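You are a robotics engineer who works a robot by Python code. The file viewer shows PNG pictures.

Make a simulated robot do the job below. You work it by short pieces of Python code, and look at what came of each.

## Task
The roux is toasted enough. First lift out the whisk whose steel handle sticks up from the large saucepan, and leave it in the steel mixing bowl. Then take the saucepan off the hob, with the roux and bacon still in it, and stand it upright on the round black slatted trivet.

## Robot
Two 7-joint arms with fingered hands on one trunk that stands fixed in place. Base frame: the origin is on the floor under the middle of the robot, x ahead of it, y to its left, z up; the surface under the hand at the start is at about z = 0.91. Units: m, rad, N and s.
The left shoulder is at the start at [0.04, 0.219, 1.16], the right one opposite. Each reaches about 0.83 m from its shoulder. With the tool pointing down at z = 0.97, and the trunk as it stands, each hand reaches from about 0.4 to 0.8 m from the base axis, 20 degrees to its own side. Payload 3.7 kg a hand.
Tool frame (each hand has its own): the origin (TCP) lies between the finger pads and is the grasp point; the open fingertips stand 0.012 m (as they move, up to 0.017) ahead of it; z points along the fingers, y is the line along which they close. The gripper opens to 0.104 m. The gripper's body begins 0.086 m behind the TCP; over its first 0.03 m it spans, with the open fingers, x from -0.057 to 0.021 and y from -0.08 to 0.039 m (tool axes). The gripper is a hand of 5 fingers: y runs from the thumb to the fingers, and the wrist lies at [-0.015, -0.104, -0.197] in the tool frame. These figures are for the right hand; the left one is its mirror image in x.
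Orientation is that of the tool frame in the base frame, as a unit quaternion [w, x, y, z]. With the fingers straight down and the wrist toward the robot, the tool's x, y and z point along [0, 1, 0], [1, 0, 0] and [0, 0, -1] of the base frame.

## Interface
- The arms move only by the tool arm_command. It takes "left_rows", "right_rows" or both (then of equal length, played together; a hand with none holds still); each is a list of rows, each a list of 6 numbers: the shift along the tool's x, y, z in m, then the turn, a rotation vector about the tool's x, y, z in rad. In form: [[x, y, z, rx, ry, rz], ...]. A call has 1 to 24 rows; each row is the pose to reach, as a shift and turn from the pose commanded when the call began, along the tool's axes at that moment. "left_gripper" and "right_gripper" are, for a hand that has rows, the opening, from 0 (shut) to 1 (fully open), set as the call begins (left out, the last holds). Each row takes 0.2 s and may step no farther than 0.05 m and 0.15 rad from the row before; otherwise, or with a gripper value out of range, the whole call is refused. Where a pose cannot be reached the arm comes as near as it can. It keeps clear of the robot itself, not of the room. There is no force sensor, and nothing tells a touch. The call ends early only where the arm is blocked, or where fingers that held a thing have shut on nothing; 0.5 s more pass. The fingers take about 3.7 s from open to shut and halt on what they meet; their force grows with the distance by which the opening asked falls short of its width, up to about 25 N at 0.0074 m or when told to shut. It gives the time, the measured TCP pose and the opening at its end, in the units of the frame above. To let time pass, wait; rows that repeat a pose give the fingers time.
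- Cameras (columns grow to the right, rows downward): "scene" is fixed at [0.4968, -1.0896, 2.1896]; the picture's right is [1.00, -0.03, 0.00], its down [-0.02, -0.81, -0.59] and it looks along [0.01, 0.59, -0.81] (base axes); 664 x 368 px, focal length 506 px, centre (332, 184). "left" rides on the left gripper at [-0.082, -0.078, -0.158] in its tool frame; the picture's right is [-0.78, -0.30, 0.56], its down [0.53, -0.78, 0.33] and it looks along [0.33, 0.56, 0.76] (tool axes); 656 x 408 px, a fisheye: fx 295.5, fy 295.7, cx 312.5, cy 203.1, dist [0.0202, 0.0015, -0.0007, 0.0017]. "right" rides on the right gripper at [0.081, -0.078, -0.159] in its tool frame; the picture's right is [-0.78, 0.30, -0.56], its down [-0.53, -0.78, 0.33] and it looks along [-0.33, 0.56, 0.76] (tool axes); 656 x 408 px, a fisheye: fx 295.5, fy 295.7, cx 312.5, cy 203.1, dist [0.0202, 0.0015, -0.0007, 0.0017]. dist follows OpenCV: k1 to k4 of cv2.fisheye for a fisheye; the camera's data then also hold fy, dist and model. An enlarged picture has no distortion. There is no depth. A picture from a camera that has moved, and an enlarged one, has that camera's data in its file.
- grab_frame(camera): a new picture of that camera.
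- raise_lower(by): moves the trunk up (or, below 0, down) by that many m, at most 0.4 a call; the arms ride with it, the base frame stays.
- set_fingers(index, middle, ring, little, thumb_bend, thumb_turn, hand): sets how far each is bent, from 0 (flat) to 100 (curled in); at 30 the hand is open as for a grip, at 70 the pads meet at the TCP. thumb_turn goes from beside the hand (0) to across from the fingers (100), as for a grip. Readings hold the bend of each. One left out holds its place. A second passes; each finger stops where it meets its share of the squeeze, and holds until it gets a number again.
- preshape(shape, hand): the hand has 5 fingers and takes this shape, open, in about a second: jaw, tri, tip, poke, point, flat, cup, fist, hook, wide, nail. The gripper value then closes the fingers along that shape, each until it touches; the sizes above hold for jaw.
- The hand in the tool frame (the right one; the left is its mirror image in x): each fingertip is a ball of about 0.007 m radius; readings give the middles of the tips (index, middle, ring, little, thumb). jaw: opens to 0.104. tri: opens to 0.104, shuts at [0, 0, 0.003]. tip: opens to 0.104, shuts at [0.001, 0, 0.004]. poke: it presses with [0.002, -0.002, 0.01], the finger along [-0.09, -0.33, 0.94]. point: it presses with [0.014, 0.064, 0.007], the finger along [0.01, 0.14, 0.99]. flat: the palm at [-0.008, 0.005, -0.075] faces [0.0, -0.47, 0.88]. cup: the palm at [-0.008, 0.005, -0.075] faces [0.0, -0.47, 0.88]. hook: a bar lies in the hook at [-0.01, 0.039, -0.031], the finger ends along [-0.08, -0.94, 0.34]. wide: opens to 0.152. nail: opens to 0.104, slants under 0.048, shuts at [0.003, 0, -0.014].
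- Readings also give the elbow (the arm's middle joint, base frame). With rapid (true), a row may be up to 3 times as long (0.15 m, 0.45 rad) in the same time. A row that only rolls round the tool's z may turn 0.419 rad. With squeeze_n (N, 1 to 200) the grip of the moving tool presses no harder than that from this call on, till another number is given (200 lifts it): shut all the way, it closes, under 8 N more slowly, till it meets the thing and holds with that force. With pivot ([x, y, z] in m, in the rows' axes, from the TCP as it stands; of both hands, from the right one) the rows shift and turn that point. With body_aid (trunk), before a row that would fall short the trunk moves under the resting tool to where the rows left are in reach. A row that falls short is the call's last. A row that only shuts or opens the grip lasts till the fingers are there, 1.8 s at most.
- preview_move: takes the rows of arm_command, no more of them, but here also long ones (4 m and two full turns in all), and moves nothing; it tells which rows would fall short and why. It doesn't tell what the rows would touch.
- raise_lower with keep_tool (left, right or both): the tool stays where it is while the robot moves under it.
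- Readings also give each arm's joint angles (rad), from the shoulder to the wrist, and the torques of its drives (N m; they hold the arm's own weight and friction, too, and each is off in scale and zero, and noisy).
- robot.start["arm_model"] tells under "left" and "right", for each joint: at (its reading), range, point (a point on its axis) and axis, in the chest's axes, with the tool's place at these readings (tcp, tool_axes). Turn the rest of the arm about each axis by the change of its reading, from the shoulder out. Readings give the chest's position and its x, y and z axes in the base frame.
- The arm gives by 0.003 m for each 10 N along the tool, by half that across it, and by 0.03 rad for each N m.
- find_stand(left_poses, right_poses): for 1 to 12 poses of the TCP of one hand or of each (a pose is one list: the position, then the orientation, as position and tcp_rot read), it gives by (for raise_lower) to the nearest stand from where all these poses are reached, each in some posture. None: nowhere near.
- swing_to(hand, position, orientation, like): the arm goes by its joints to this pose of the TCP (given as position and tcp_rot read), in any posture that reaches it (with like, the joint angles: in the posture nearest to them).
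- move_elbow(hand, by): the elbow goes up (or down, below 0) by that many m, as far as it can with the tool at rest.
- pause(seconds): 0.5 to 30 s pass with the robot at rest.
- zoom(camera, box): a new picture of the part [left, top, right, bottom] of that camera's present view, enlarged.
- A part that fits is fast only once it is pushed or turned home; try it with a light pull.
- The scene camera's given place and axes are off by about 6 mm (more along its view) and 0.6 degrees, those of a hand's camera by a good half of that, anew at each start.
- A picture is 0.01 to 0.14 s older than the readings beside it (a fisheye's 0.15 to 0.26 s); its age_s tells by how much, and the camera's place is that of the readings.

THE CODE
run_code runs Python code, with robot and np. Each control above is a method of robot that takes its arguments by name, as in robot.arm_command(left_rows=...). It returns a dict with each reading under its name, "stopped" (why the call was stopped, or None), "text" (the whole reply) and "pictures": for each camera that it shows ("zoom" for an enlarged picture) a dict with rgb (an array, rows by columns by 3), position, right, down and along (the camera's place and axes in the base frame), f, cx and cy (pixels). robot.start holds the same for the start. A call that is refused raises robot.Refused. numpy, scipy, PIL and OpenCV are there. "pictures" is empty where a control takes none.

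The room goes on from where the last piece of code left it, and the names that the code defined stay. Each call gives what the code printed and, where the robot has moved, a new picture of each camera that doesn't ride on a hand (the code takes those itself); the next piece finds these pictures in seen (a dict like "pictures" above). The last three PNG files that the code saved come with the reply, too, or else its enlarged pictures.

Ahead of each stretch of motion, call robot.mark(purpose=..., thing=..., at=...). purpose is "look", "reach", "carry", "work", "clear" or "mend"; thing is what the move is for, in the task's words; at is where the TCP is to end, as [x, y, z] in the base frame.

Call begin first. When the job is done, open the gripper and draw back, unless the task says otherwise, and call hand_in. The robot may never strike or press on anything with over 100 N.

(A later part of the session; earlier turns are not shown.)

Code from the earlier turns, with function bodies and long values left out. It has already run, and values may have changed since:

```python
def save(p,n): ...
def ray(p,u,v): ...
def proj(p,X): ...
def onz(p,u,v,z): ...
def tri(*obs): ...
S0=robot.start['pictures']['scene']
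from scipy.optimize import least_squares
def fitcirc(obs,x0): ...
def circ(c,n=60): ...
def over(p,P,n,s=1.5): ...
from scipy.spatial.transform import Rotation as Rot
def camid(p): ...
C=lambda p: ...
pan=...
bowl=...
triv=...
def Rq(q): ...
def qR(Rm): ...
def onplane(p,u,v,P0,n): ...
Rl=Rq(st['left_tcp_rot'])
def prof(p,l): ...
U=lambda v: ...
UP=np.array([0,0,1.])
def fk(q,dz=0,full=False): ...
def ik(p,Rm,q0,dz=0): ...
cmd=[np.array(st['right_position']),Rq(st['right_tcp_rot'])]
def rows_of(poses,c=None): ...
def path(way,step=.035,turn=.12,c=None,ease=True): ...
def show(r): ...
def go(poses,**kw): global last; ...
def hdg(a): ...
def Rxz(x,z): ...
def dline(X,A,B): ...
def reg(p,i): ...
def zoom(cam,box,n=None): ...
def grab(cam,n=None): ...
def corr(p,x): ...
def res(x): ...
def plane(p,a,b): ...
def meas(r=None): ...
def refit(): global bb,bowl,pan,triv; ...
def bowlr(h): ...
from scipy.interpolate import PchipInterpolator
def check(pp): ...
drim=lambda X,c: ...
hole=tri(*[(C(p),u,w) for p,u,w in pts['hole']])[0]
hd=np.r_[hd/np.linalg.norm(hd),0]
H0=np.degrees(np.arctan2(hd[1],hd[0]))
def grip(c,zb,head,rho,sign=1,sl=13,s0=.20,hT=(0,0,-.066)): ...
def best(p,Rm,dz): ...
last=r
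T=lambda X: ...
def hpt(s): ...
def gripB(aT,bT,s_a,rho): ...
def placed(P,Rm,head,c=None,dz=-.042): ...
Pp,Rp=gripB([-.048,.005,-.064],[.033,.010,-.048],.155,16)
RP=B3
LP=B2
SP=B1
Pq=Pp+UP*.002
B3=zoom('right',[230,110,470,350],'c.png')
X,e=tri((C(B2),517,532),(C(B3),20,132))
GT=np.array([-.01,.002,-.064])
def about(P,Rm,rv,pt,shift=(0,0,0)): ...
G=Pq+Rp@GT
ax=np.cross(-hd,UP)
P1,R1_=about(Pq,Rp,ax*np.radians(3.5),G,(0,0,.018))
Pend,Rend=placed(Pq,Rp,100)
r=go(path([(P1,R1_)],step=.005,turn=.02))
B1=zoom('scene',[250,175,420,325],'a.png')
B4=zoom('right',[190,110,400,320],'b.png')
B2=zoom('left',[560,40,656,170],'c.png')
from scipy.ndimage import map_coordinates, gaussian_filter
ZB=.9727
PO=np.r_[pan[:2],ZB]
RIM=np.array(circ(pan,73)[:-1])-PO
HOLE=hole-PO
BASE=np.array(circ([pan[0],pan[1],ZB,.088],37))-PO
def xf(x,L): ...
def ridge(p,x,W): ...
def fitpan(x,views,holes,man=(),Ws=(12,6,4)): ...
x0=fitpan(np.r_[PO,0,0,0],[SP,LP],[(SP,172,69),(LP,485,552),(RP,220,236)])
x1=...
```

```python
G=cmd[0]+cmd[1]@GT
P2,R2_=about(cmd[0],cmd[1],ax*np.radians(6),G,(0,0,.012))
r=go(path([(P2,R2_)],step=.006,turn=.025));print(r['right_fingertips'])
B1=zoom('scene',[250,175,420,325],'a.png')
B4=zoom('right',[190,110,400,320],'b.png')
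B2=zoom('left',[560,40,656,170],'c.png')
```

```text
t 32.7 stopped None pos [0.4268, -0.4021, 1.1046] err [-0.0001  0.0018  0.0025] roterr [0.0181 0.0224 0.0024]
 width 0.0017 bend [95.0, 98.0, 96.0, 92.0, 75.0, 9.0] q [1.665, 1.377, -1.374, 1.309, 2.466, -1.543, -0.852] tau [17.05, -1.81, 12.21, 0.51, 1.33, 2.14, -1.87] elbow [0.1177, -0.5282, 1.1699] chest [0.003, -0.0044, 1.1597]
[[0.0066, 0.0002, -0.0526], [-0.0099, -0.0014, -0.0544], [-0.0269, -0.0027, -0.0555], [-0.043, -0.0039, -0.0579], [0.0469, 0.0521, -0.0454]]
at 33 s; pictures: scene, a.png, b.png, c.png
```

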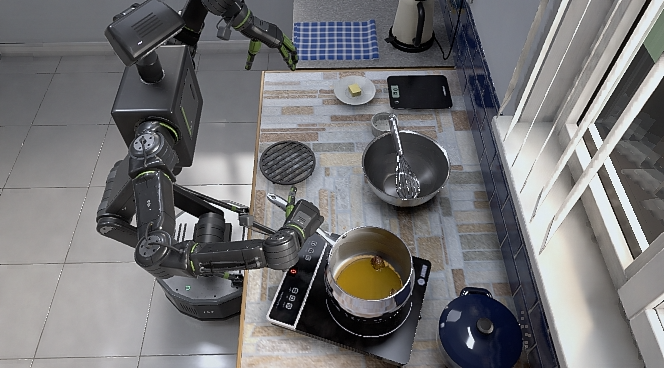

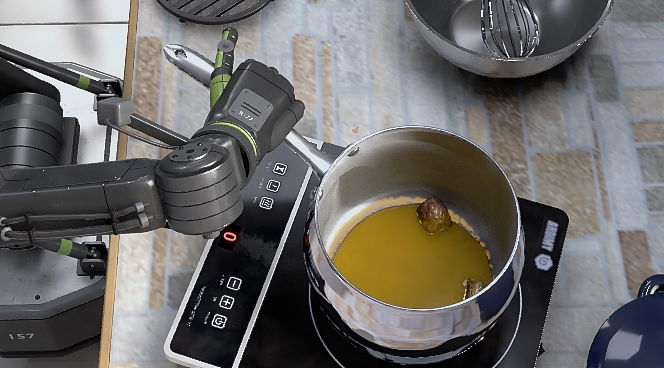

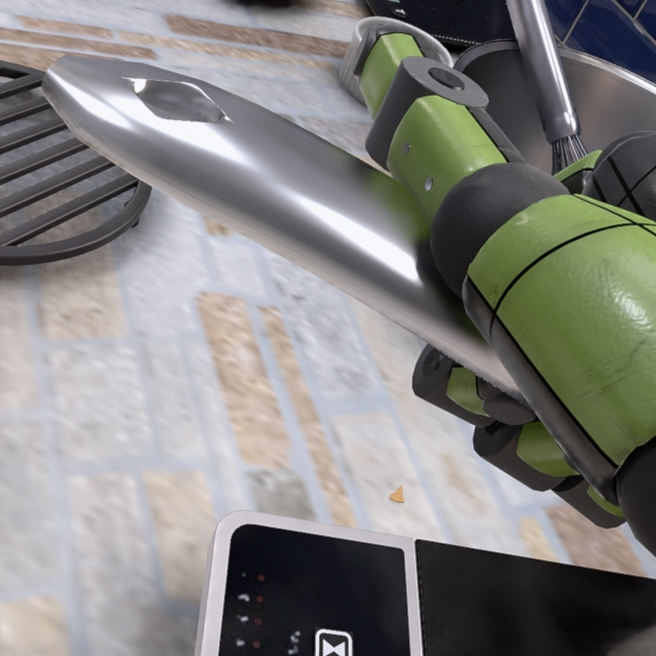

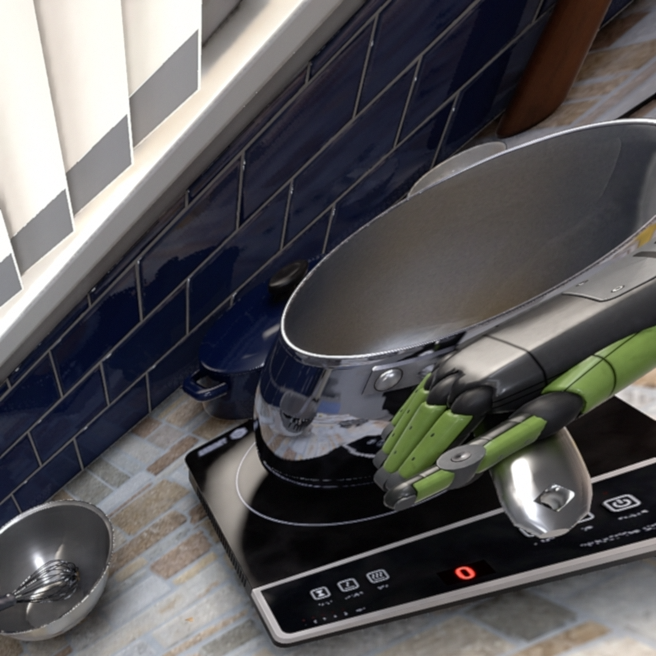

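```python
Pm,Rm_=meas()
x2=fitpan(x1,[B1,B2],[(B1,179,53),(B2,554,497),(B4,176,100)],man=[(B1,[(412,126),(521,220),(420,309),(321,205)]),(B2,[(282,328),(330,358),(620,120),(430,190),(520,305)])])
print('hole T',T(xf(x2,HOLE)),'base T',T(x2[:3]))
BW=zoom('scene',[330,100,470,215]);over(C(BW),circ(bowl+[.006,0,0,0],80),'a.png')
# pan pose relative to the commanded tool pose
def rel(x): return cmd[1].T@(x[:3]-cmd[0]),cmd[1].T@Rot.from_rotvec(x[3:]).as_matrix()
bT,RT=rel(x2)
def tool_for(b,head):
    Rp_=Rot.from_rotvec(UP*np.radians(head-H0)).as_matrix();Rm=Rp_@RT.T
    return np.array(b)-Rm@bT,Rm
print('chest front',onplane(C(RP),55,60,np.array([0,0.05,0]),np.array([0,1.,0])),onz(C(S0),201,105,1.0),onz(C(S0),172,112,1.25),onz(C(S0),185,48,1.25))
for HE in(100,225):
    tt=[0,.4,.75,1]
    f=PchipInterpolator(tt,np.array([x2[:3],[.50,-.37,1.015],[.415,-.19,1.0],[triv[0],triv[1],.965]]))
    fh=PchipInterpolator(tt,[145,135,112,100] if HE==100 else [145,175,208,225])
    q=np.array(last['right_joint angles'])
    for t in np.linspace(0,1,9):
        p,Rm=tool_for(f(t),fh(t));q,e=ik(p,Rm,q);P=fk(q,full=True)[2]
        print(HE,round(t,2),p,q.round(2),round(e,3),'el',P[3].round(2),'wr',P[5].round(2),'cam',(p+Rm@[.081,-.078,-.159]).round(2),'bowl',round(np.linalg.norm(f(t)[:2]-bowl[:2])-.235,3))
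    print(robot.preview_move(right_rows=rows_of([tool_for(f(t),fh(t)) for t in np.linspace(0,1,9)[1:]]+[tool_for([triv[0],triv[1],.925],HE)]))['text'])
```

```text
base [ 0.5985 -0.5468  1.0084] droop -0.5 roll -1.2 head 143.2 low 1.0064 high 1.0103 res 0.00044
hole T [ 0.0805  0.0077 -0.0489] base T [-0.2388 -0.0504  0.0109]
chest front [0.1281 0.05   1.1388] [0.0926 0.1174 1.    ] [ 0.1059 -0.159   1.25  ] [0.1018 0.0957 1.25  ]
100 0.0 [ 0.4243 -0.4082  1.1036] [ 1.67  1.35 -1.37  1.26  2.45 -1.6  -0.89] 0.0 el [ 0.13 -0.52  1.17] wr [ 0.4  -0.57  1.25] cam [ 0.33 -0.5   1.25] bowl 0.162
100 0.12 [ 0.3971 -0.3515  1.108 ] [ 1.67  1.46 -1.37  1.58  2.45 -1.41 -0.73] 0.0 el [ 0.09 -0.53  1.17] wr [ 0.37 -0.52  1.26] cam [ 0.3  -0.44  1.26] bowl 0.126
100 0.25 [ 0.3748 -0.2869  1.1098] [ 1.68  1.52 -1.36  1.88  2.39 -1.21 -0.51] 0.0 el [ 0.08 -0.54  1.17] wr [ 0.34 -0.45  1.26] cam [ 0.28 -0.37  1.26] bowl 0.095
100 0.38 [ 0.356  -0.2174  1.1102] [ 1.7   1.51 -1.34  2.14  2.24 -1.01 -0.19] 0.0 el [ 0.08 -0.53  1.17] wr [ 0.31 -0.38  1.26] cam [ 0.25 -0.29  1.26] bowl 0.071
100 0.5 [ 0.343  -0.1403  1.1086] [ 1.76  1.38 -1.35  2.36  1.89 -0.86  0.35] 0.0 el [ 0.12 -0.53  1.18] wr [ 0.28 -0.3   1.26] cam [ 0.23 -0.2   1.26] bowl 0.059
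100 0.62 [ 0.3412 -0.0557  1.1031] [ 1.76  1.05 -1.34  2.49  1.33 -0.96  1.12] 0.001 el [ 0.21 -0.48  1.2 ] wr [ 0.25 -0.2   1.25] cam [ 0.22 -0.1   1.25] bowl 0.063
100 0.75 [0.3444 0.0212 1.0952] [ 1.78  0.64 -1.38  2.46  1.02 -1.25  1.61] 0.0 el [ 0.3  -0.39  1.22] wr [ 0.24 -0.11  1.24] cam [ 0.22 -0.    1.24] bowl 0.079
100 0.88 [0.3475 0.0878 1.0812] [ 1.79  0.32 -1.46  2.34  0.88 -1.44  1.85] 0.0 el [ 0.34 -0.3   1.23] wr [ 0.23 -0.03  1.23] cam [0.22 0.08 1.23] bowl 0.102
100 1.0 [0.3522 0.1489 1.0602] [ 1.78  0.06 -1.53  2.16  0.8  -1.54  1.99] 0.0 el [ 0.35 -0.22  1.22] wr [0.22 0.05 1.21] cam [0.23 0.15 1.21] bowl 0.13
every row is in reach
right fingertips at the last pose, as now bent (base frame): [[0.341, 0.139, 1.071], [0.344, 0.122, 1.067], [0.347, 0.106, 1.064], [0.35, 0.09, 1.061], [0.379, 0.189, 1.09]]
225 0.0 [ 0.4243 -0.4082  1.1036] [ 1.67  1.35 -1.37  1.26  2.45 -1.6  -0.89] 0.0 el [ 0.13 -0.52  1.17] wr [ 0.4  -0.57  1.25] cam [ 0.33 -0.5   1.25] bowl 0.162
225 0.12 [ 0.3747 -0.3835  1.108 ] [ 1.67  1.44 -1.36  1.44  2.5  -1.64 -0.9 ] 0.0 el [ 0.1  -0.53  1.17] wr [ 0.38 -0.55  1.26] cam [ 0.3  -0.48  1.26] bowl 0.126
225 0.25 [ 0.3284 -0.3612  1.1098] [ 1.67  1.5  -1.36  1.6   2.56 -1.69 -0.93] 0.0 el [ 0.08 -0.53  1.17] wr [ 0.36 -0.53  1.26] cam [ 0.27 -0.47  1.26] bowl 0.095
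225 0.38 [ 0.2873 -0.3409  1.1102] [ 1.67  1.53 -1.35  1.73  2.62 -1.75 -0.96] 0.0 el [ 0.07 -0.54  1.17] wr [ 0.35 -0.5   1.26] cam [ 0.25 -0.46  1.26] bowl 0.071
225 0.5 [ 0.2518 -0.3227  1.1086] [ 1.67  1.53 -1.35  1.85  2.67 -1.81 -1.01] 0.0 el [ 0.07 -0.54  1.17] wr [ 0.34 -0.46  1.26] cam [ 0.24 -0.45  1.26] bowl 0.059
225 0.62 [ 0.2255 -0.3051  1.1031] [ 1.66  1.49 -1.35  1.94  2.7  -1.85 -1.07] 0.0 el [ 0.09 -0.53  1.17] wr [ 0.34 -0.42  1.25] cam [ 0.24 -0.43  1.25] bowl 0.063
225 0.75 [ 0.2124 -0.2823  1.0952] [ 1.64  1.4  -1.36  2.02  2.71 -1.86 -1.12] 0.0 el [ 0.11 -0.53  1.17] wr [ 0.35 -0.38  1.24] cam [ 0.25 -0.4   1.24] bowl 0.079
225 0.88 [ 0.2086 -0.2534  1.0812] [ 1.62  1.28 -1.38  2.08  2.69 -1.83 -1.15] 0.0 el [ 0.15 -0.52  1.17] wr [ 0.36 -0.32  1.23] cam [ 0.26 -0.37  1.23] bowl 0.102
225 1.0 [ 0.2105 -0.2198  1.0602] [ 1.58  1.13 -1.4   2.1   2.64 -1.77 -1.18] 0.0 el [ 0.19 -0.5   1.16] wr [ 0.37 -0.27  1.21] cam [ 0.28 -0.33  1.21] bowl 0.13
every row is in reach
right fingertips at the last pose, as now bent (base frame): [[0.227, -0.222, 1.071], [0.239, -0.209, 1.068], [0.251, -0.198, 1.064], [0.262, -0.186, 1.061], [0.164, -0.219, 1.09]]
at 35 s; pictures: scene, a.png
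```

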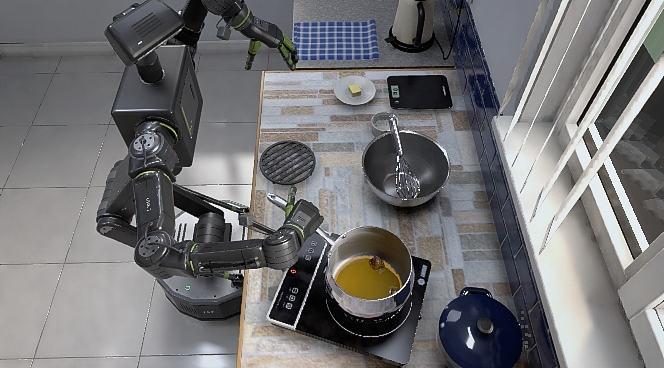

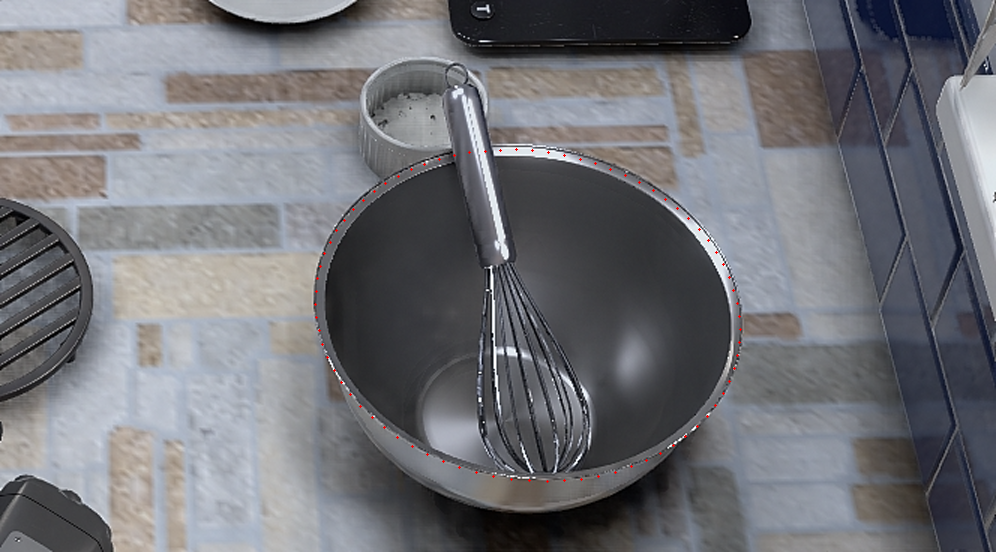

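```python
B5=zoom('right',[190,110,400,320],'b.png')
tt=[0,.4,.75,1]
f=PchipInterpolator(tt,np.array([x2[:3],[.515,-.375,1.012],[.44,-.19,.995],[triv[0]+.001,triv[1],.957]]))
fh=PchipInterpolator(tt,[143.2,122,100,91])
w=np.array([.25,.5,.75]+[1]*17+[.85,.65,.45,.25]);ts=np.minimum(np.cumsum(w)/w.sum(),1)
pp=[tool_for(f(t),fh(t)) for t in ts]
p0,R0_=tool_for(f(0),fh(0));dp=cmd[0]-p0;dr=Rot.from_matrix(cmd[1]@R0_.T).as_rotvec()
pp=[(p+dp*max(0,1-t/.25),Rot.from_rotvec(dr*max(0,1-t/.25)).as_matrix()@Rm) for (p,Rm),t in zip(pp,ts)];check(pp)
q=np.array(last['right_joint angles'])
for i in range(2,24,3):
    p,Rm=pp[i];q,e=ik(p,Rm,q);P=fk(q,full=True)[2]
    print(i,p,q.round(2),round(e,3),'el',P[3].round(2),'wr',P[5].round(2),'bowl',round(np.linalg.norm(f(ts[i])[:2]-bowl[:2]-[.006,0])-.235,3),f(ts[i]))
dl=np.array([.08,.12,.12])
sm=lambda x:(lambda y:y*y*(3-2*y))(min(1,x))
lrows=[list(map(float,np.r_[Rl.T@dl*sm((i+1)/12),0,0,0])) for i in range(24)]
pv=robot.preview_move(right_rows=rows_of(pp),left_rows=lrows);print(pv['text'])
```

```text
max step 0.03078661674055744 0.05816551066459896
2 [ 0.4217 -0.3653  1.1041] [ 1.66  1.43 -1.38  1.5   2.43 -1.38 -0.74] 0.0 el [ 0.1  -0.53  1.17] wr [ 0.38 -0.53  1.25] bowl 0.144 [ 0.5835 -0.5187  1.01  ]
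5 [ 0.4141 -0.2845  1.1067] [ 1.68  1.47 -1.37  1.85  2.28 -1.1  -0.39] 0.0 el [ 0.09 -0.53  1.17] wr [ 0.36 -0.44  1.25] bowl 0.104 [ 0.5534 -0.4583  1.0117]
8 [ 0.4095 -0.2012  1.1072] [ 1.72  1.39 -1.39  2.12  1.96 -0.89  0.13] 0.0 el [ 0.11 -0.53  1.17] wr [ 0.33 -0.35  1.26] bowl 0.071 [ 0.523  -0.3928  1.012 ]
11 [ 0.4105 -0.1133  1.1051] [ 1.74  1.16 -1.39  2.29  1.44 -0.89  0.85] 0.001 el [ 0.18 -0.5   1.19] wr [ 0.31 -0.25  1.25] bowl 0.049 [ 0.4925 -0.3203  1.0099]
14 [ 0.4162 -0.0232  1.0973] [ 1.74  0.78 -1.4   2.32  1.03 -1.17  1.44] 0.0 el [ 0.28 -0.43  1.2 ] wr [ 0.29 -0.14  1.25] bowl 0.046 [ 0.4618 -0.2411  1.0021]
17 [0.4118 0.0551 1.0857] [ 1.76  0.42 -1.46  2.23  0.87 -1.41  1.76] 0.0 el [ 0.33 -0.33  1.22] wr [ 0.28 -0.04  1.23] bowl 0.07 [ 0.429  -0.1669  0.9905]
20 [0.3978 0.1208 1.0646] [ 1.75  0.14 -1.52  2.11  0.8  -1.57  1.95] 0.0 el [ 0.35 -0.24  1.22] wr [0.25 0.03 1.21] bowl 0.111 [ 0.3951 -0.1018  0.9694]
23 [0.3881 0.1501 1.0522] [ 1.74  0.01 -1.55  2.04  0.77 -1.62  2.02] 0.0 el [ 0.35 -0.2   1.21] wr [0.24 0.07 1.2 ] bowl 0.134 [ 0.3783 -0.0723  0.957 ]
every row is in reach
left fingertips at the last pose, as now bent (base frame): [[0.495, 0.07, 1.415], [0.496, 0.087, 1.414], [0.497, 0.104, 1.418], [0.494, 0.119, 1.437], [0.378, 0.076, 1.416]]
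right fingertips at the last pose, as now bent (base frame): [[0.375, 0.142, 1.103], [0.376, 0.125, 1.099], [0.376, 0.108, 1.096], [0.377, 0.092, 1.093], [0.421, 0.185, 1.122]]
at 35 s; pictures: scene, b.png
```

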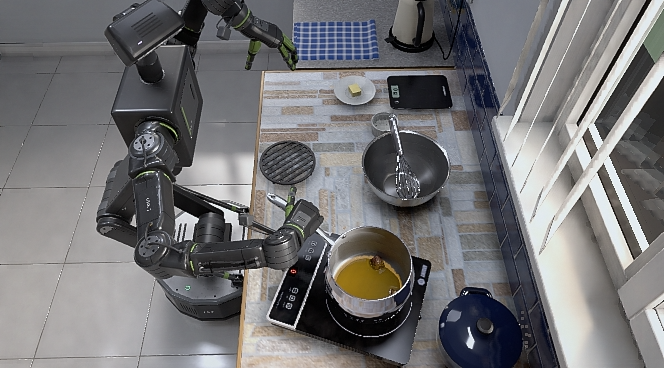

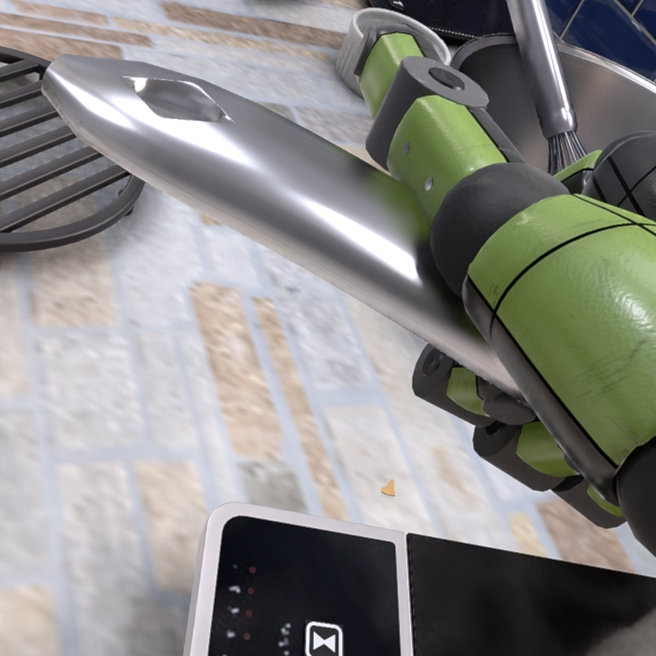

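```python
bT,RT=Rm_.T@(x2[:3]-Pm),Rm_.T@Rot.from_rotvec(x2[3:]).as_matrix()
f=PchipInterpolator(tt,np.array([cmd[0]+cmd[1]@bT,[.512,-.378,1.02],[.437,-.192,1.002],[triv[0]+.001,triv[1],.962]]))
pp=[tool_for(f(t),fh(t)) for t in ts]
p0,R0_=tool_for(f(0),fh(0));dp=cmd[0]-p0;dr=Rot.from_matrix(cmd[1]@R0_.T).as_rotvec()
pp=[(p+dp*max(0,1-t/.8),Rot.from_rotvec(dr*max(0,1-t/.8)).as_matrix()@Rm) for (p,Rm),t in zip(pp,ts)];check(pp)
robot.mark(purpose='carry',thing='saucepan',at=list(map(float,tool_for([triv[0],triv[1],.929],91)[0])))
r=go(pp,left_rows=lrows);print(r['right_fingertips'],r['left_position'])
B1=zoom('scene',[225,70,365,200],'a.png')
B4=zoom('right',[190,110,400,320],'b.png')
B2=zoom('left',[330,130,560,370],'c.png')
```

```text
max step 0.03076953853254194 0.05810872752375321
t 40.2 stopped None pos [0.3906, 0.1541, 1.0641] err [0.0011 0.0028 0.0044] roterr [ 0.0097 -0.0009  0.006 ]
 width 0.0017 bend [95.0, 98.0, 95.0, 92.0, 75.0, 9.0] q [1.833, 0.026, -1.581, 2.049, 0.819, -1.545, 2.089] tau [17.41, 0.97, 7.29, -1.82, -1.88, -1.49, -1.81] elbow [0.3457, -0.2057, 1.2424] chest [0.0033, 0.0, 1.1586]
[[0.0066, 0.0002, -0.0526], [-0.0099, -0.0014, -0.0544], [-0.0269, -0.0027, -0.0555], [-0.043, -0.0039, -0.0579], [0.0469, 0.0521, -0.0454]] [0.4388, 0.0759, 1.4175]
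at 41 s; pictures: scene, a.png, b.png, c.png
```

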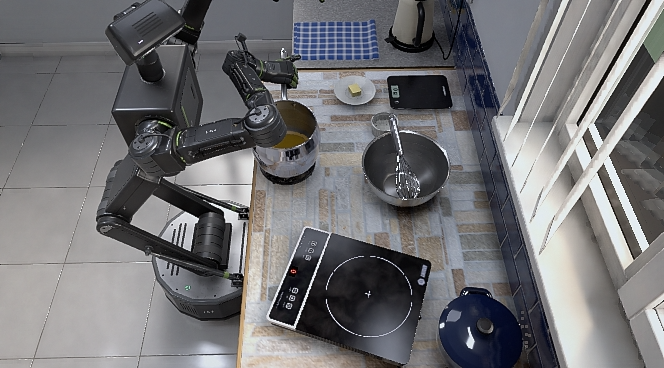

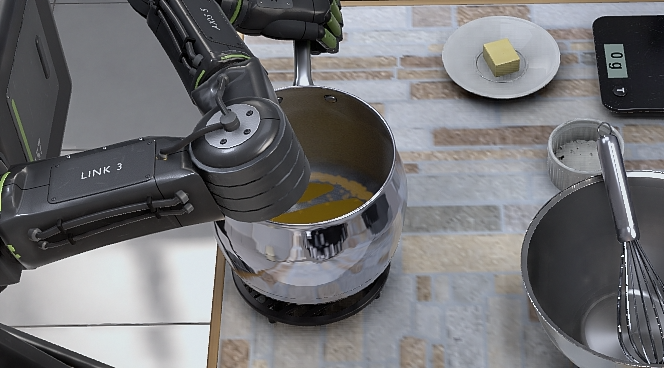

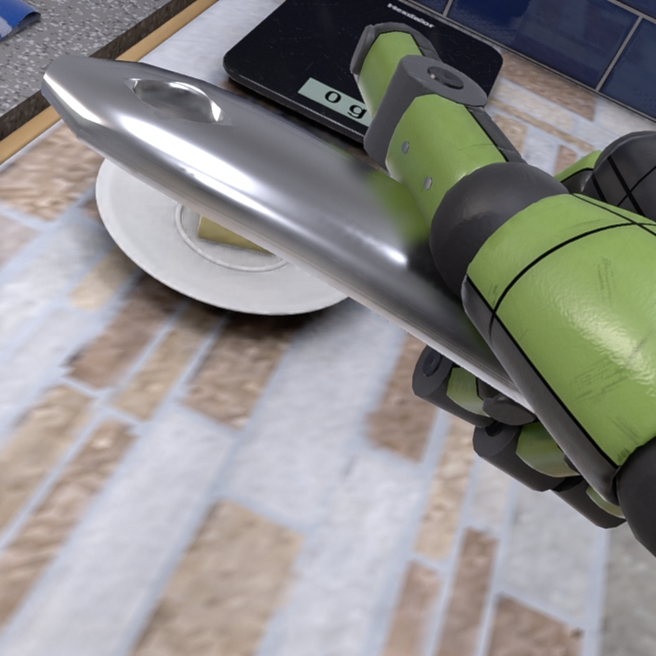

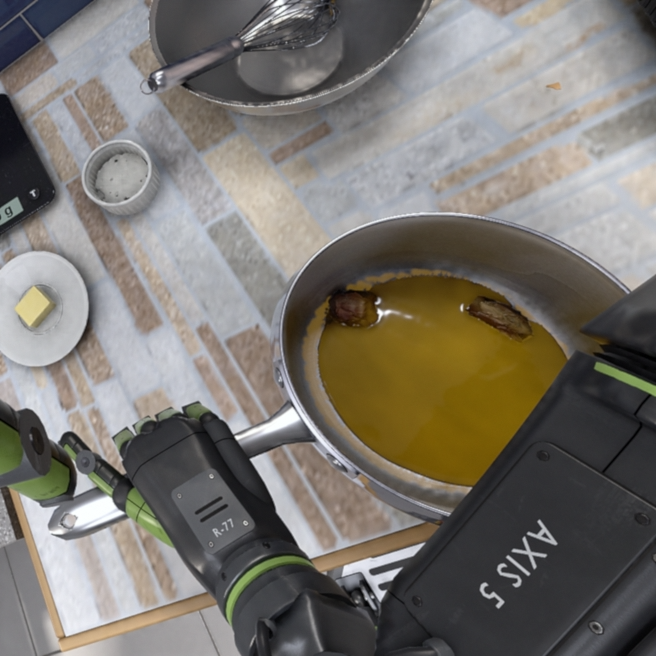

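```python
Pm,Rm_=meas()
xg=np.r_[Pm+Rm_@bT,Rot.from_matrix(Rm_@RT).as_rotvec()];print(xg)
B1=zoom('scene',[215,40,375,195]);B2=zoom('left',[330,130,560,370]);B4=zoom('right',[190,110,400,320])
print(proj(C(B1),xf(xg,HOLE)))
x3=fitpan(xg,[B1,B2],[(B2,68,519),(B4,175,100)],Ws=(8,5,4))
over(C(B1),list(xf(x3,RIM))+list(xf(x3,BASE))+[xf(x3,HOLE)]+circ(triv,40),'a.png',2);over(C(B2),list(xf(x3,RIM))+[np.array([0.5521,-0.3114,0.9106])]+circ(bowl+[.006,0,0,0]),'b.png',1.5)
```

```text
[ 0.3808 -0.0686  0.9642  0.0094  0.0037 -0.9249]
[306.2308  27.7192]
base [ 0.384  -0.0668  0.96  ] droop 0.9 roll -2.0 head 91.1 low 0.9566 high 0.9633 res 0.00038
at 42 s; pictures: a.png, b.png
```

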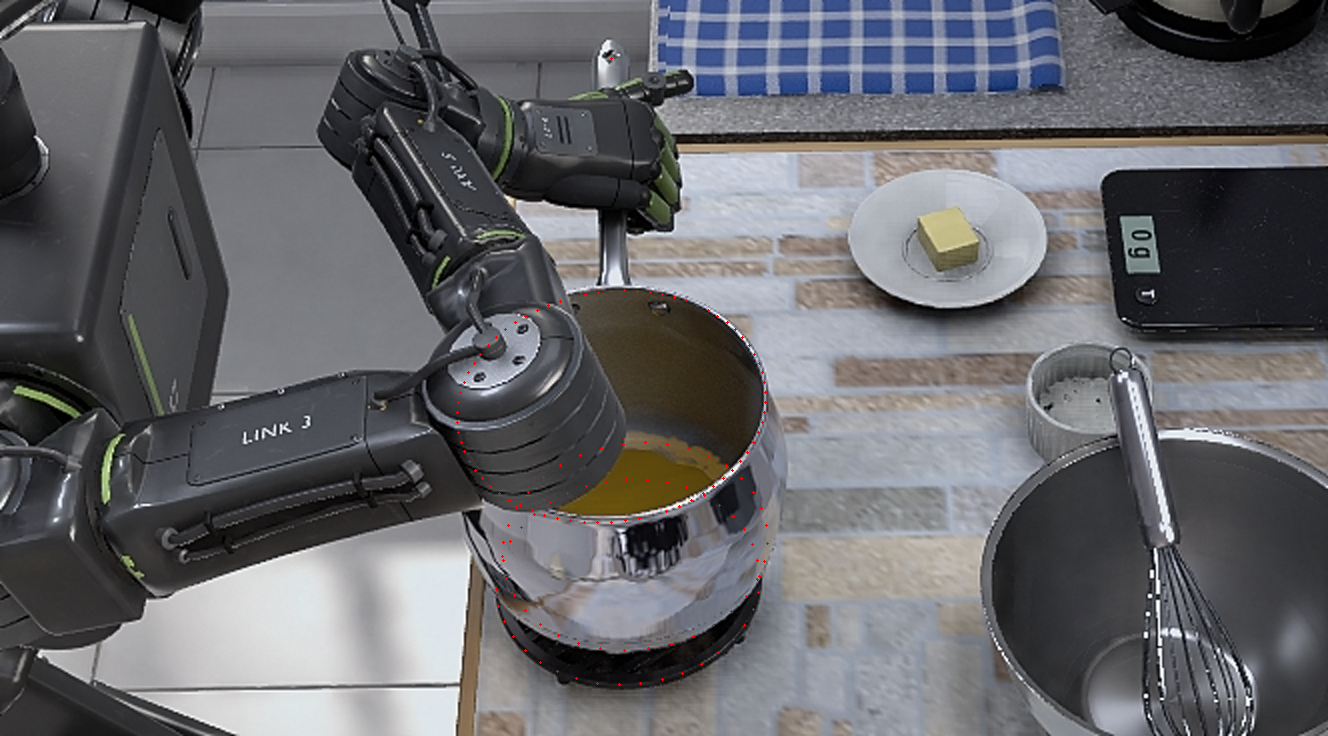

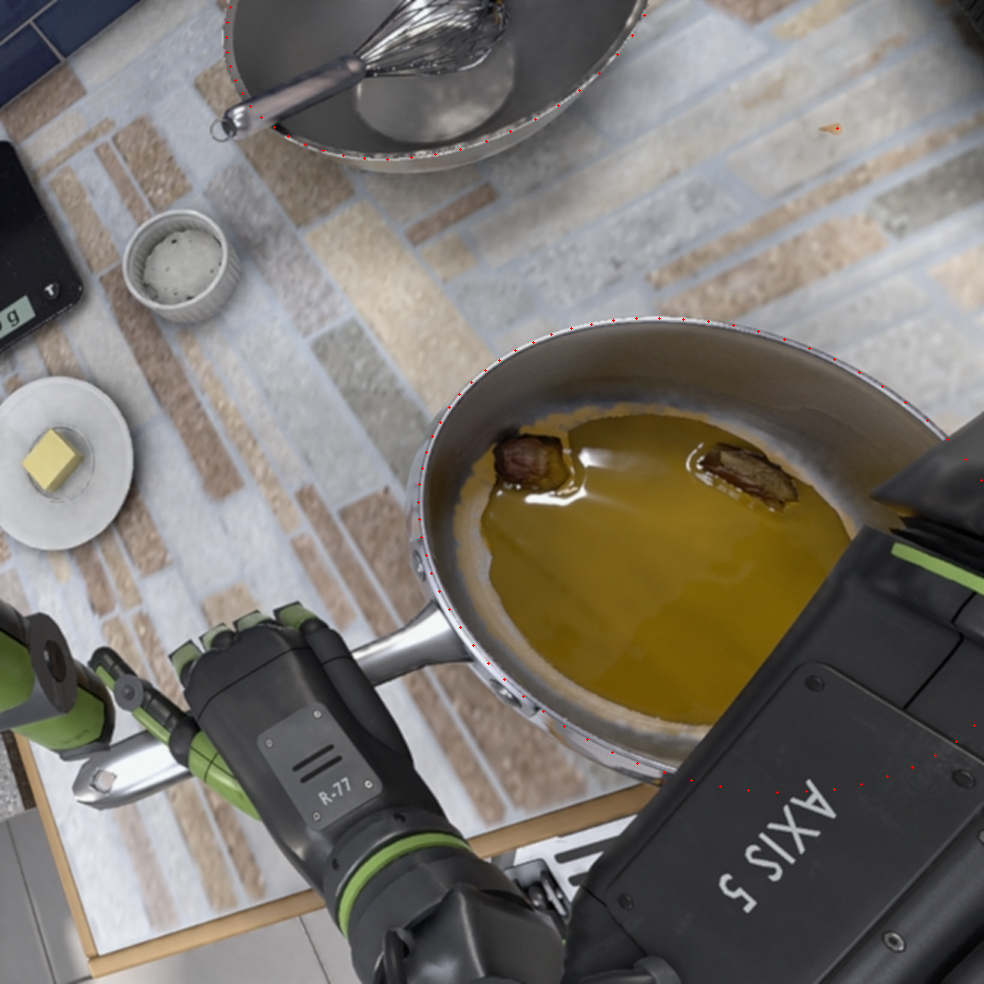

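```python
h=hdg(91);n_=np.array([h[1],-h[0],0]);ax2=np.cross(-h,UP)
b=x3[:3]
tgt=np.array([.3785,-.0725,.929])
Pa,Ra=about(cmd[0],cmd[1],np.cross(UP,n_)*np.radians(1.2)+ax2*np.radians(.5),b,tgt-b)
G=Pa+Ra@np.array([-.015,.001,-.063])
Pb,Rb=about(Pa,Ra,-ax2*np.radians(5.5),G,(0,0,0))
pp=path([(Pa+UP*.012,Ra),(Pa,Ra)],step=.007)+path([(Pb,Rb)],turn=.03,c=[Pa,Ra],ease=False);check(pp)
Po,Ro=placed(Pq,Rp,91,c=tgt,dz=.929-ZB);print(Pb-Po,np.degrees(Rot.from_matrix(Rb@Ro.T).as_rotvec()))
robot.mark(purpose='carry',thing='saucepan',at=list(map(float,Pb)))
r=go(pp);print(r['right_fingertips'])
B1=zoom('scene',[215,40,375,195],'a.png');B2=zoom('left',[330,130,560,370],'b.png');B4=zoom('right',[190,110,400,320],'c.png')
```

```text
max step 0.006933042124767124 0.023998277214922082
[ 0.0042 -0.0025 -0.0036] [-2.4057  2.0944  1.5094]
t 44.3 stopped None pos [0.3875, 0.1537, 1.0325] err [0.0015 0.0023 0.0023] roterr [-0.0354 -0.0008 -0.0025]
 width 0.0014 bend [95.0, 98.0, 96.0, 94.0, 75.0, 10.0] q [1.737, 0.037, -1.602, 2.08, 0.728, -1.555, 2.135] tau [16.89, 1.07, 7.46, -0.82, -1.93, -0.91, -1.11] elbow [0.3527, -0.2121, 1.2086] chest [0.0036, 0.0014, 1.1542]
[[0.0066, 0.0002, -0.0526], [-0.0101, -0.0013, -0.0545], [-0.0272, -0.0018, -0.0582], [-0.0443, -0.0029, -0.0597], [0.0481, 0.0501, -0.0438]]
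at 44 s; pictures: scene, a.png, b.png, c.png
```

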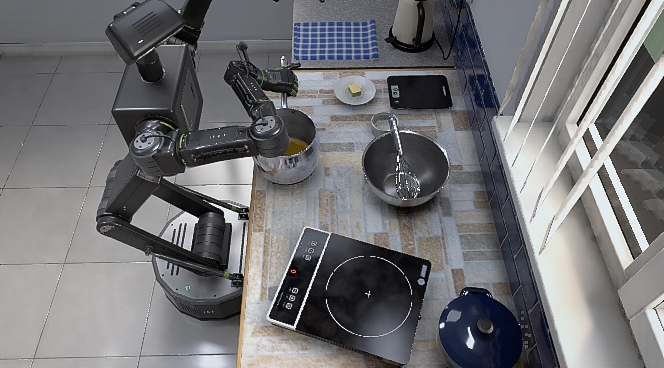

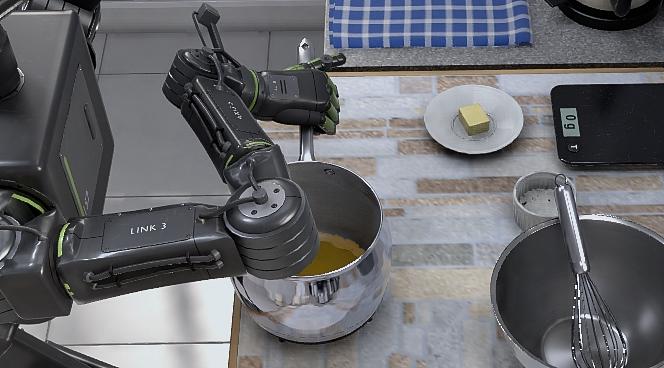

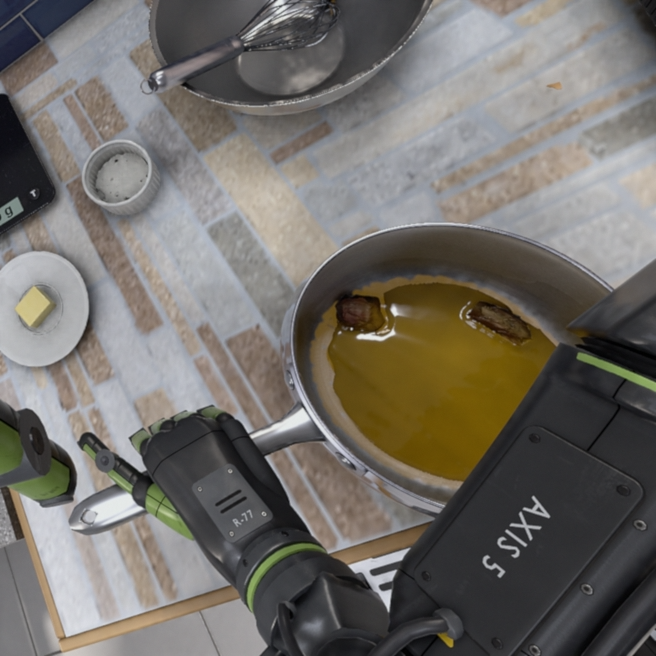

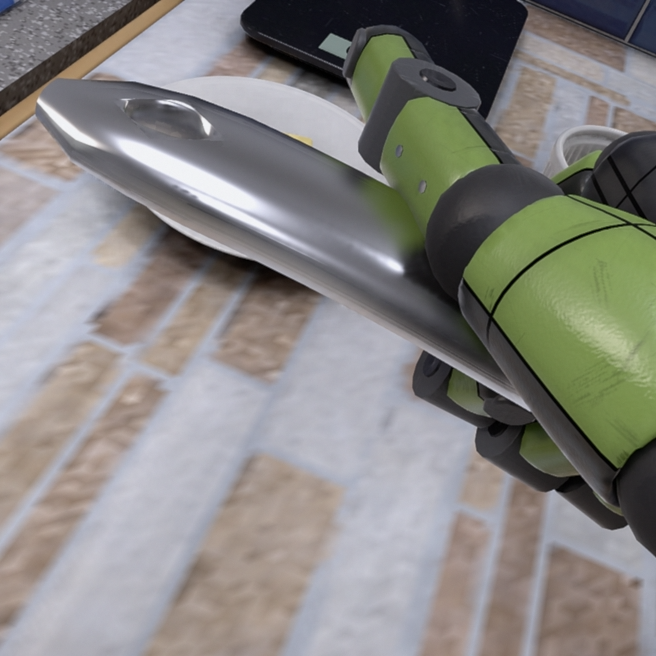

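```python
B1=zoom('scene',[215,40,375,195]);B2=zoom('left',[330,130,560,370]);rr=robot.zoom(camera='right',box=[190,110,400,320]);B4=rr['pictures']['zoom'];reg(B4,2);save(B4,'c.png')
if 'right_position' in rr: show(rr);last=rr
xg=np.r_[tgt,0,0,x3[5]]
x4=fitpan(xg,[B1,B2],[(B2,90,515),(B1,305,46)],Ws=(8,5,4))
Pm,Rm_=meas();print(T(xf(x4,HOLE)))
over(C(B1),list(xf(x4,RIM))+[xf(x4,HOLE)]+circ(triv,40),'a.png',2);over(C(B2),list(xf(x4,RIM))+[xf(x4,HOLE)],'b.png',1.5)
```

```text
base [ 0.384  -0.0702  0.9326] droop 1.4 roll -2.9 head 91.1 low 0.9277 high 0.9376 res 0.00027
[ 0.0805  0.0053 -0.0509]
at 44 s; pictures: c.png, a.png, b.png
```

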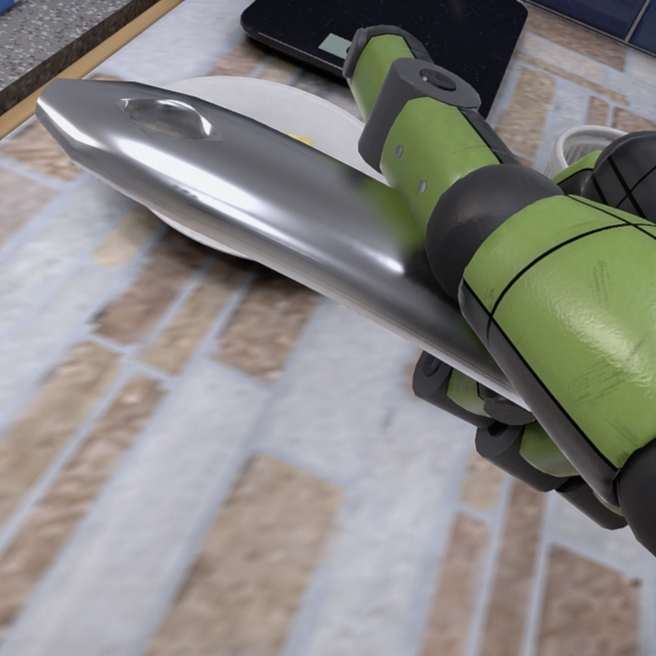

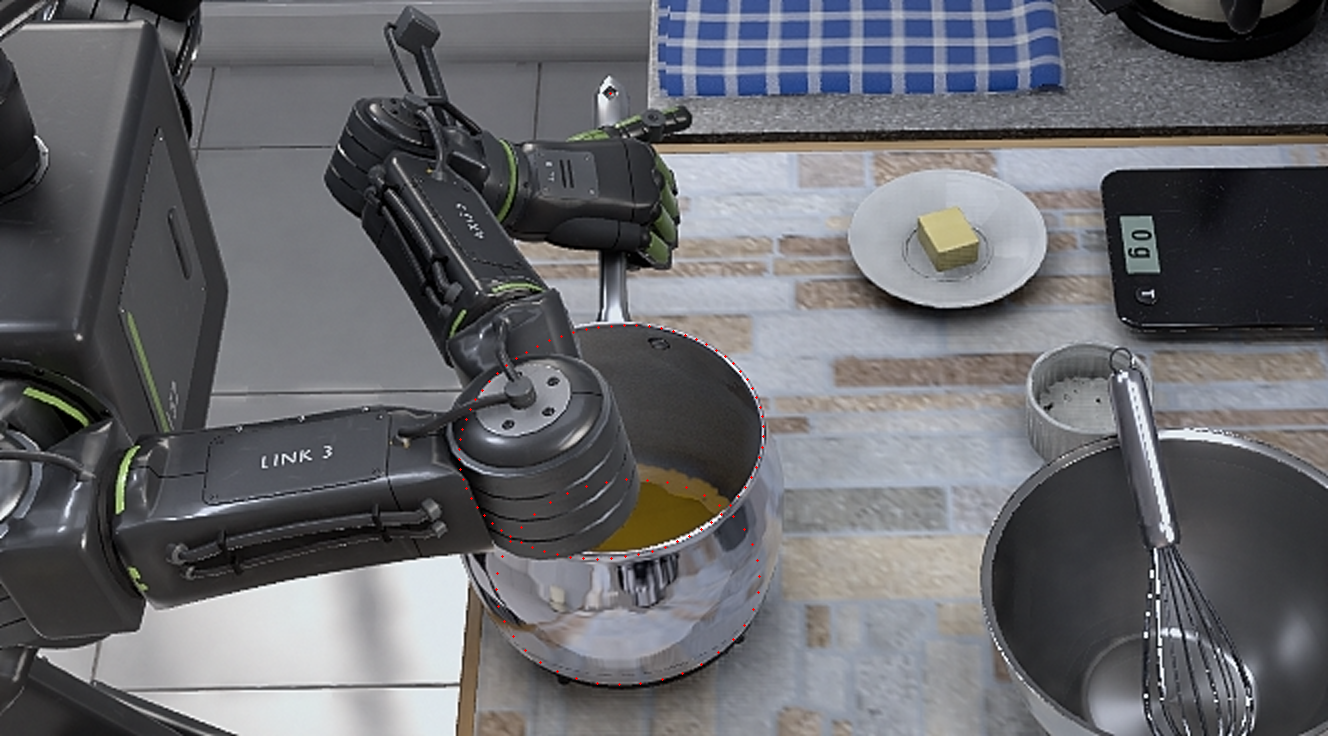

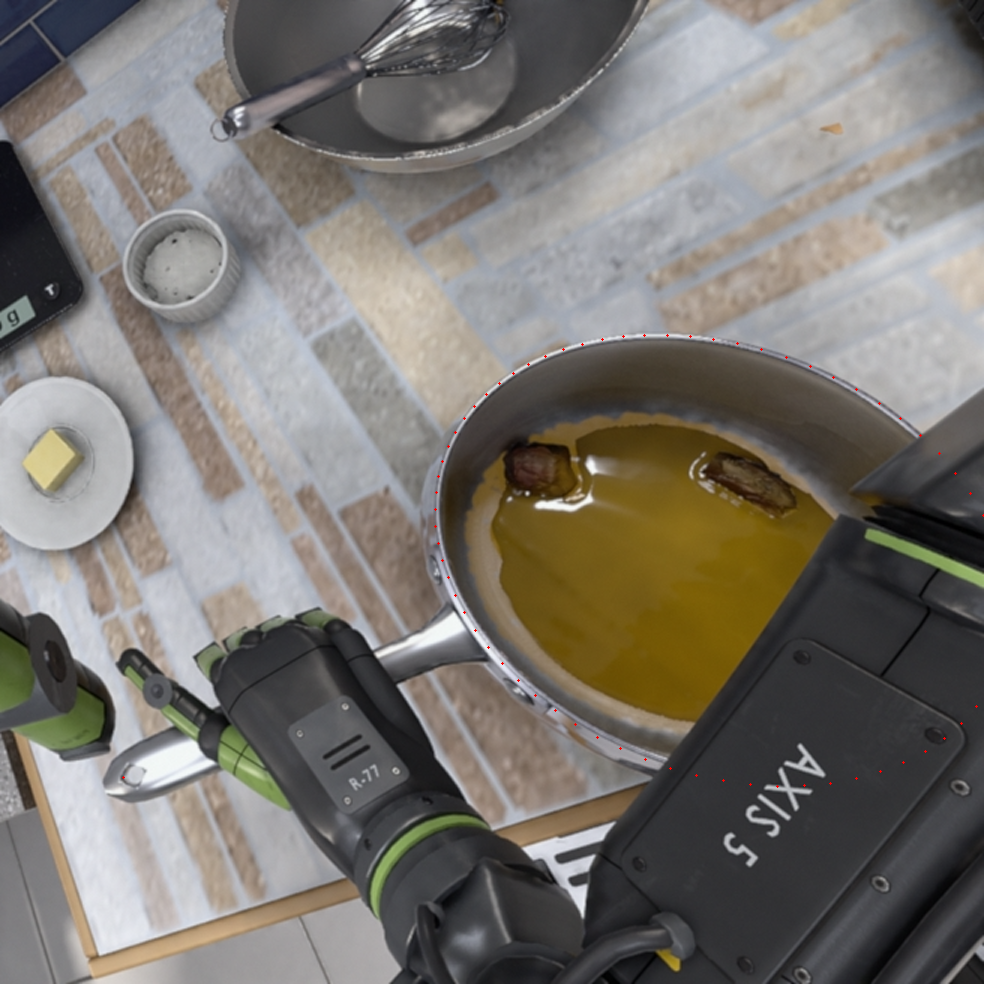

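```python
G=cmd[0]+cmd[1]@np.array([-.015,.001,-.063])
Pc,Rc=about(cmd[0],cmd[1],-ax2*np.radians(3),G,(.005,.001,-.004))
r=go(path([(Pc,Rc)],step=.003,turn=.02,ease=False))
robot.mark(purpose='clear',thing='saucepan',at=list(map(float,Pc+[.02,0,.11])))
r=go([(Pc,Rc)],right_gripper=1.0);print(r['right_fingertips'])
B1=zoom('scene',[215,40,375,195],'a.png');B2=zoom('left',[330,130,560,370],'b.png');B4=zoom('right',[190,110,400,320],'c.png')
```

```text
t 45.6 stopped None pos [0.3921, 0.1576, 1.032] err [0.0011 0.0026 0.0037] roterr [-0.0533  0.0058 -0.0022]
 width 0.0009 bend [96.0, 99.0, 97.0, 95.0, 75.0, 11.0] q [1.721, 0.051, -1.609, 2.073, 0.7, -1.527, 2.149] tau [16.28, 1.61, 7.7, -0.88, -1.87, -0.55, -0.65] elbow [0.3531, -0.2132, 1.2015] chest [0.0034, 0.0015, 1.1537]
t 47.3 stopped None pos [0.3917, 0.1573, 1.0301] err [0.0007 0.0023 0.0018] roterr [-0.0001 -0.0041 -0.0006]
 width 0.0396 bend [59.0, 53.0, 58.0, 68.0, 75.0, 13.0] q [1.735, 0.065, -1.653, 2.1, 0.654, -1.487, 2.227] tau [12.37, 1.06, 5.23, -0.81, -0.8, -0.19, -0.18] elbow [0.3538, -0.219, 1.2045] chest [0.0031, 0.0012, 1.1537]
[[0.0083, 0.0332, -0.0173], [-0.0098, 0.0363, -0.0113], [-0.0283, 0.0307, -0.016], [-0.0457, 0.0205, -0.0304], [0.0487, 0.0476, -0.041]]
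at 47 s; pictures: scene, a.png, b.png, c.png
```

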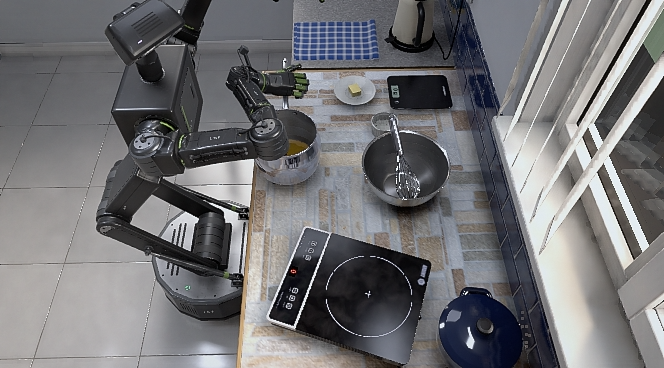

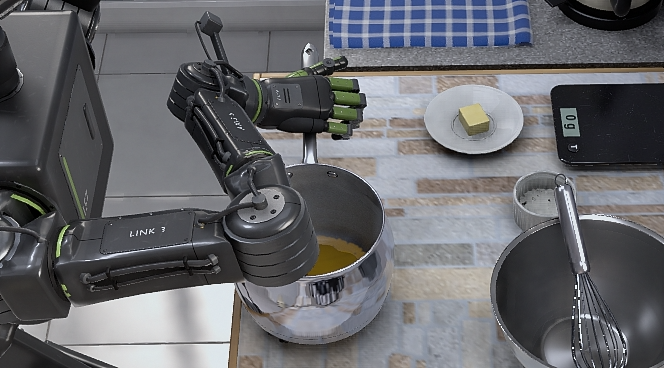

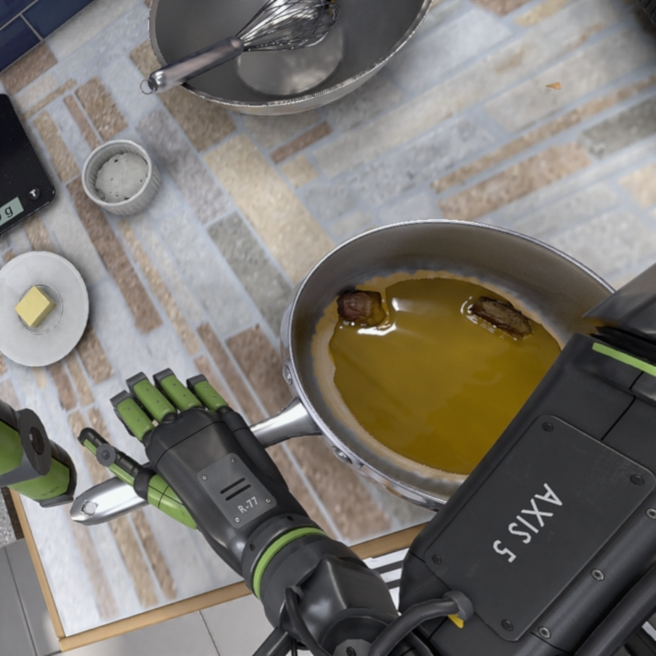

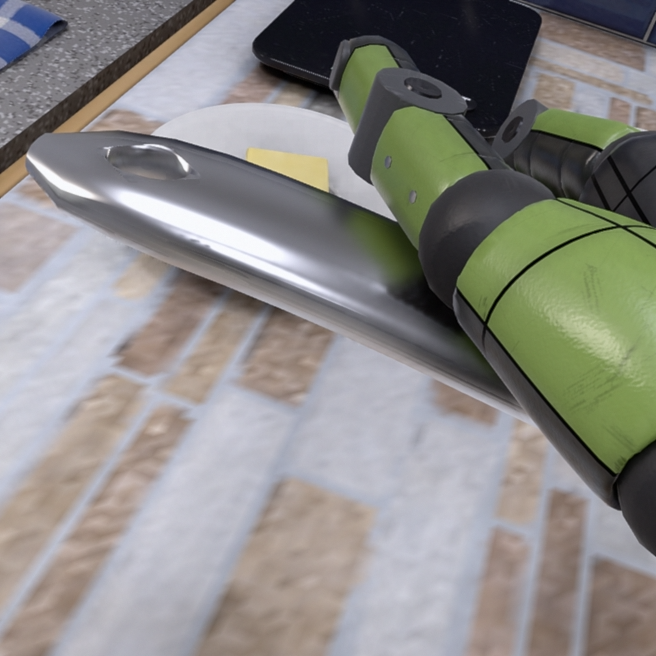

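```python
Pe=Pc+[.03,-.01,.135]
robot.mark(purpose='clear',thing='saucepan',at=list(map(float,Pe)))
r=go(path([(Pc+[.006,0,.015],Rc),(Pc+[.015,0,.055],Rc),(Pe,Rc)],step=.026))
B1=zoom('scene',[215,40,375,195]);B2=zoom('left',[330,130,560,370],'b.png');B3=grab('right','c.png')
x5=fitpan(x4,[B1,B2],[(B1,308,51)],Ws=(8,5,4))
over(C(B1),list(xf(x5,RIM))+[xf(x5,HOLE)]+circ(triv,40),'a.png',2)
print(x5[:2]-triv[:2])
```

```text
t 49.1 stopped None pos [0.4203, 0.1461, 1.1628] err [-0.0007  0.0011 -0.0005] roterr [-0.0017 -0.0023 -0.0019]
 width 0.0396 bend [59.0, 53.0, 58.0, 68.0, 75.0, 13.0] q [1.936, 0.145, -1.396, 1.937, 0.991, -1.447, 1.948] tau [13.44, 1.8, 5.48, -2.28, -1.2, 0.17, -0.06] elbow [0.3366, -0.2461, 1.2714] chest [0.0031, 0.001, 1.1536]
base [ 0.3779 -0.0741  0.9312] droop -0.3 roll 0.6 head 91.2 low 0.9301 high 0.9323 res 0.00053
[ 0.0006 -0.0017]
at 49 s; pictures: scene, b.png, c.png, a.png
```

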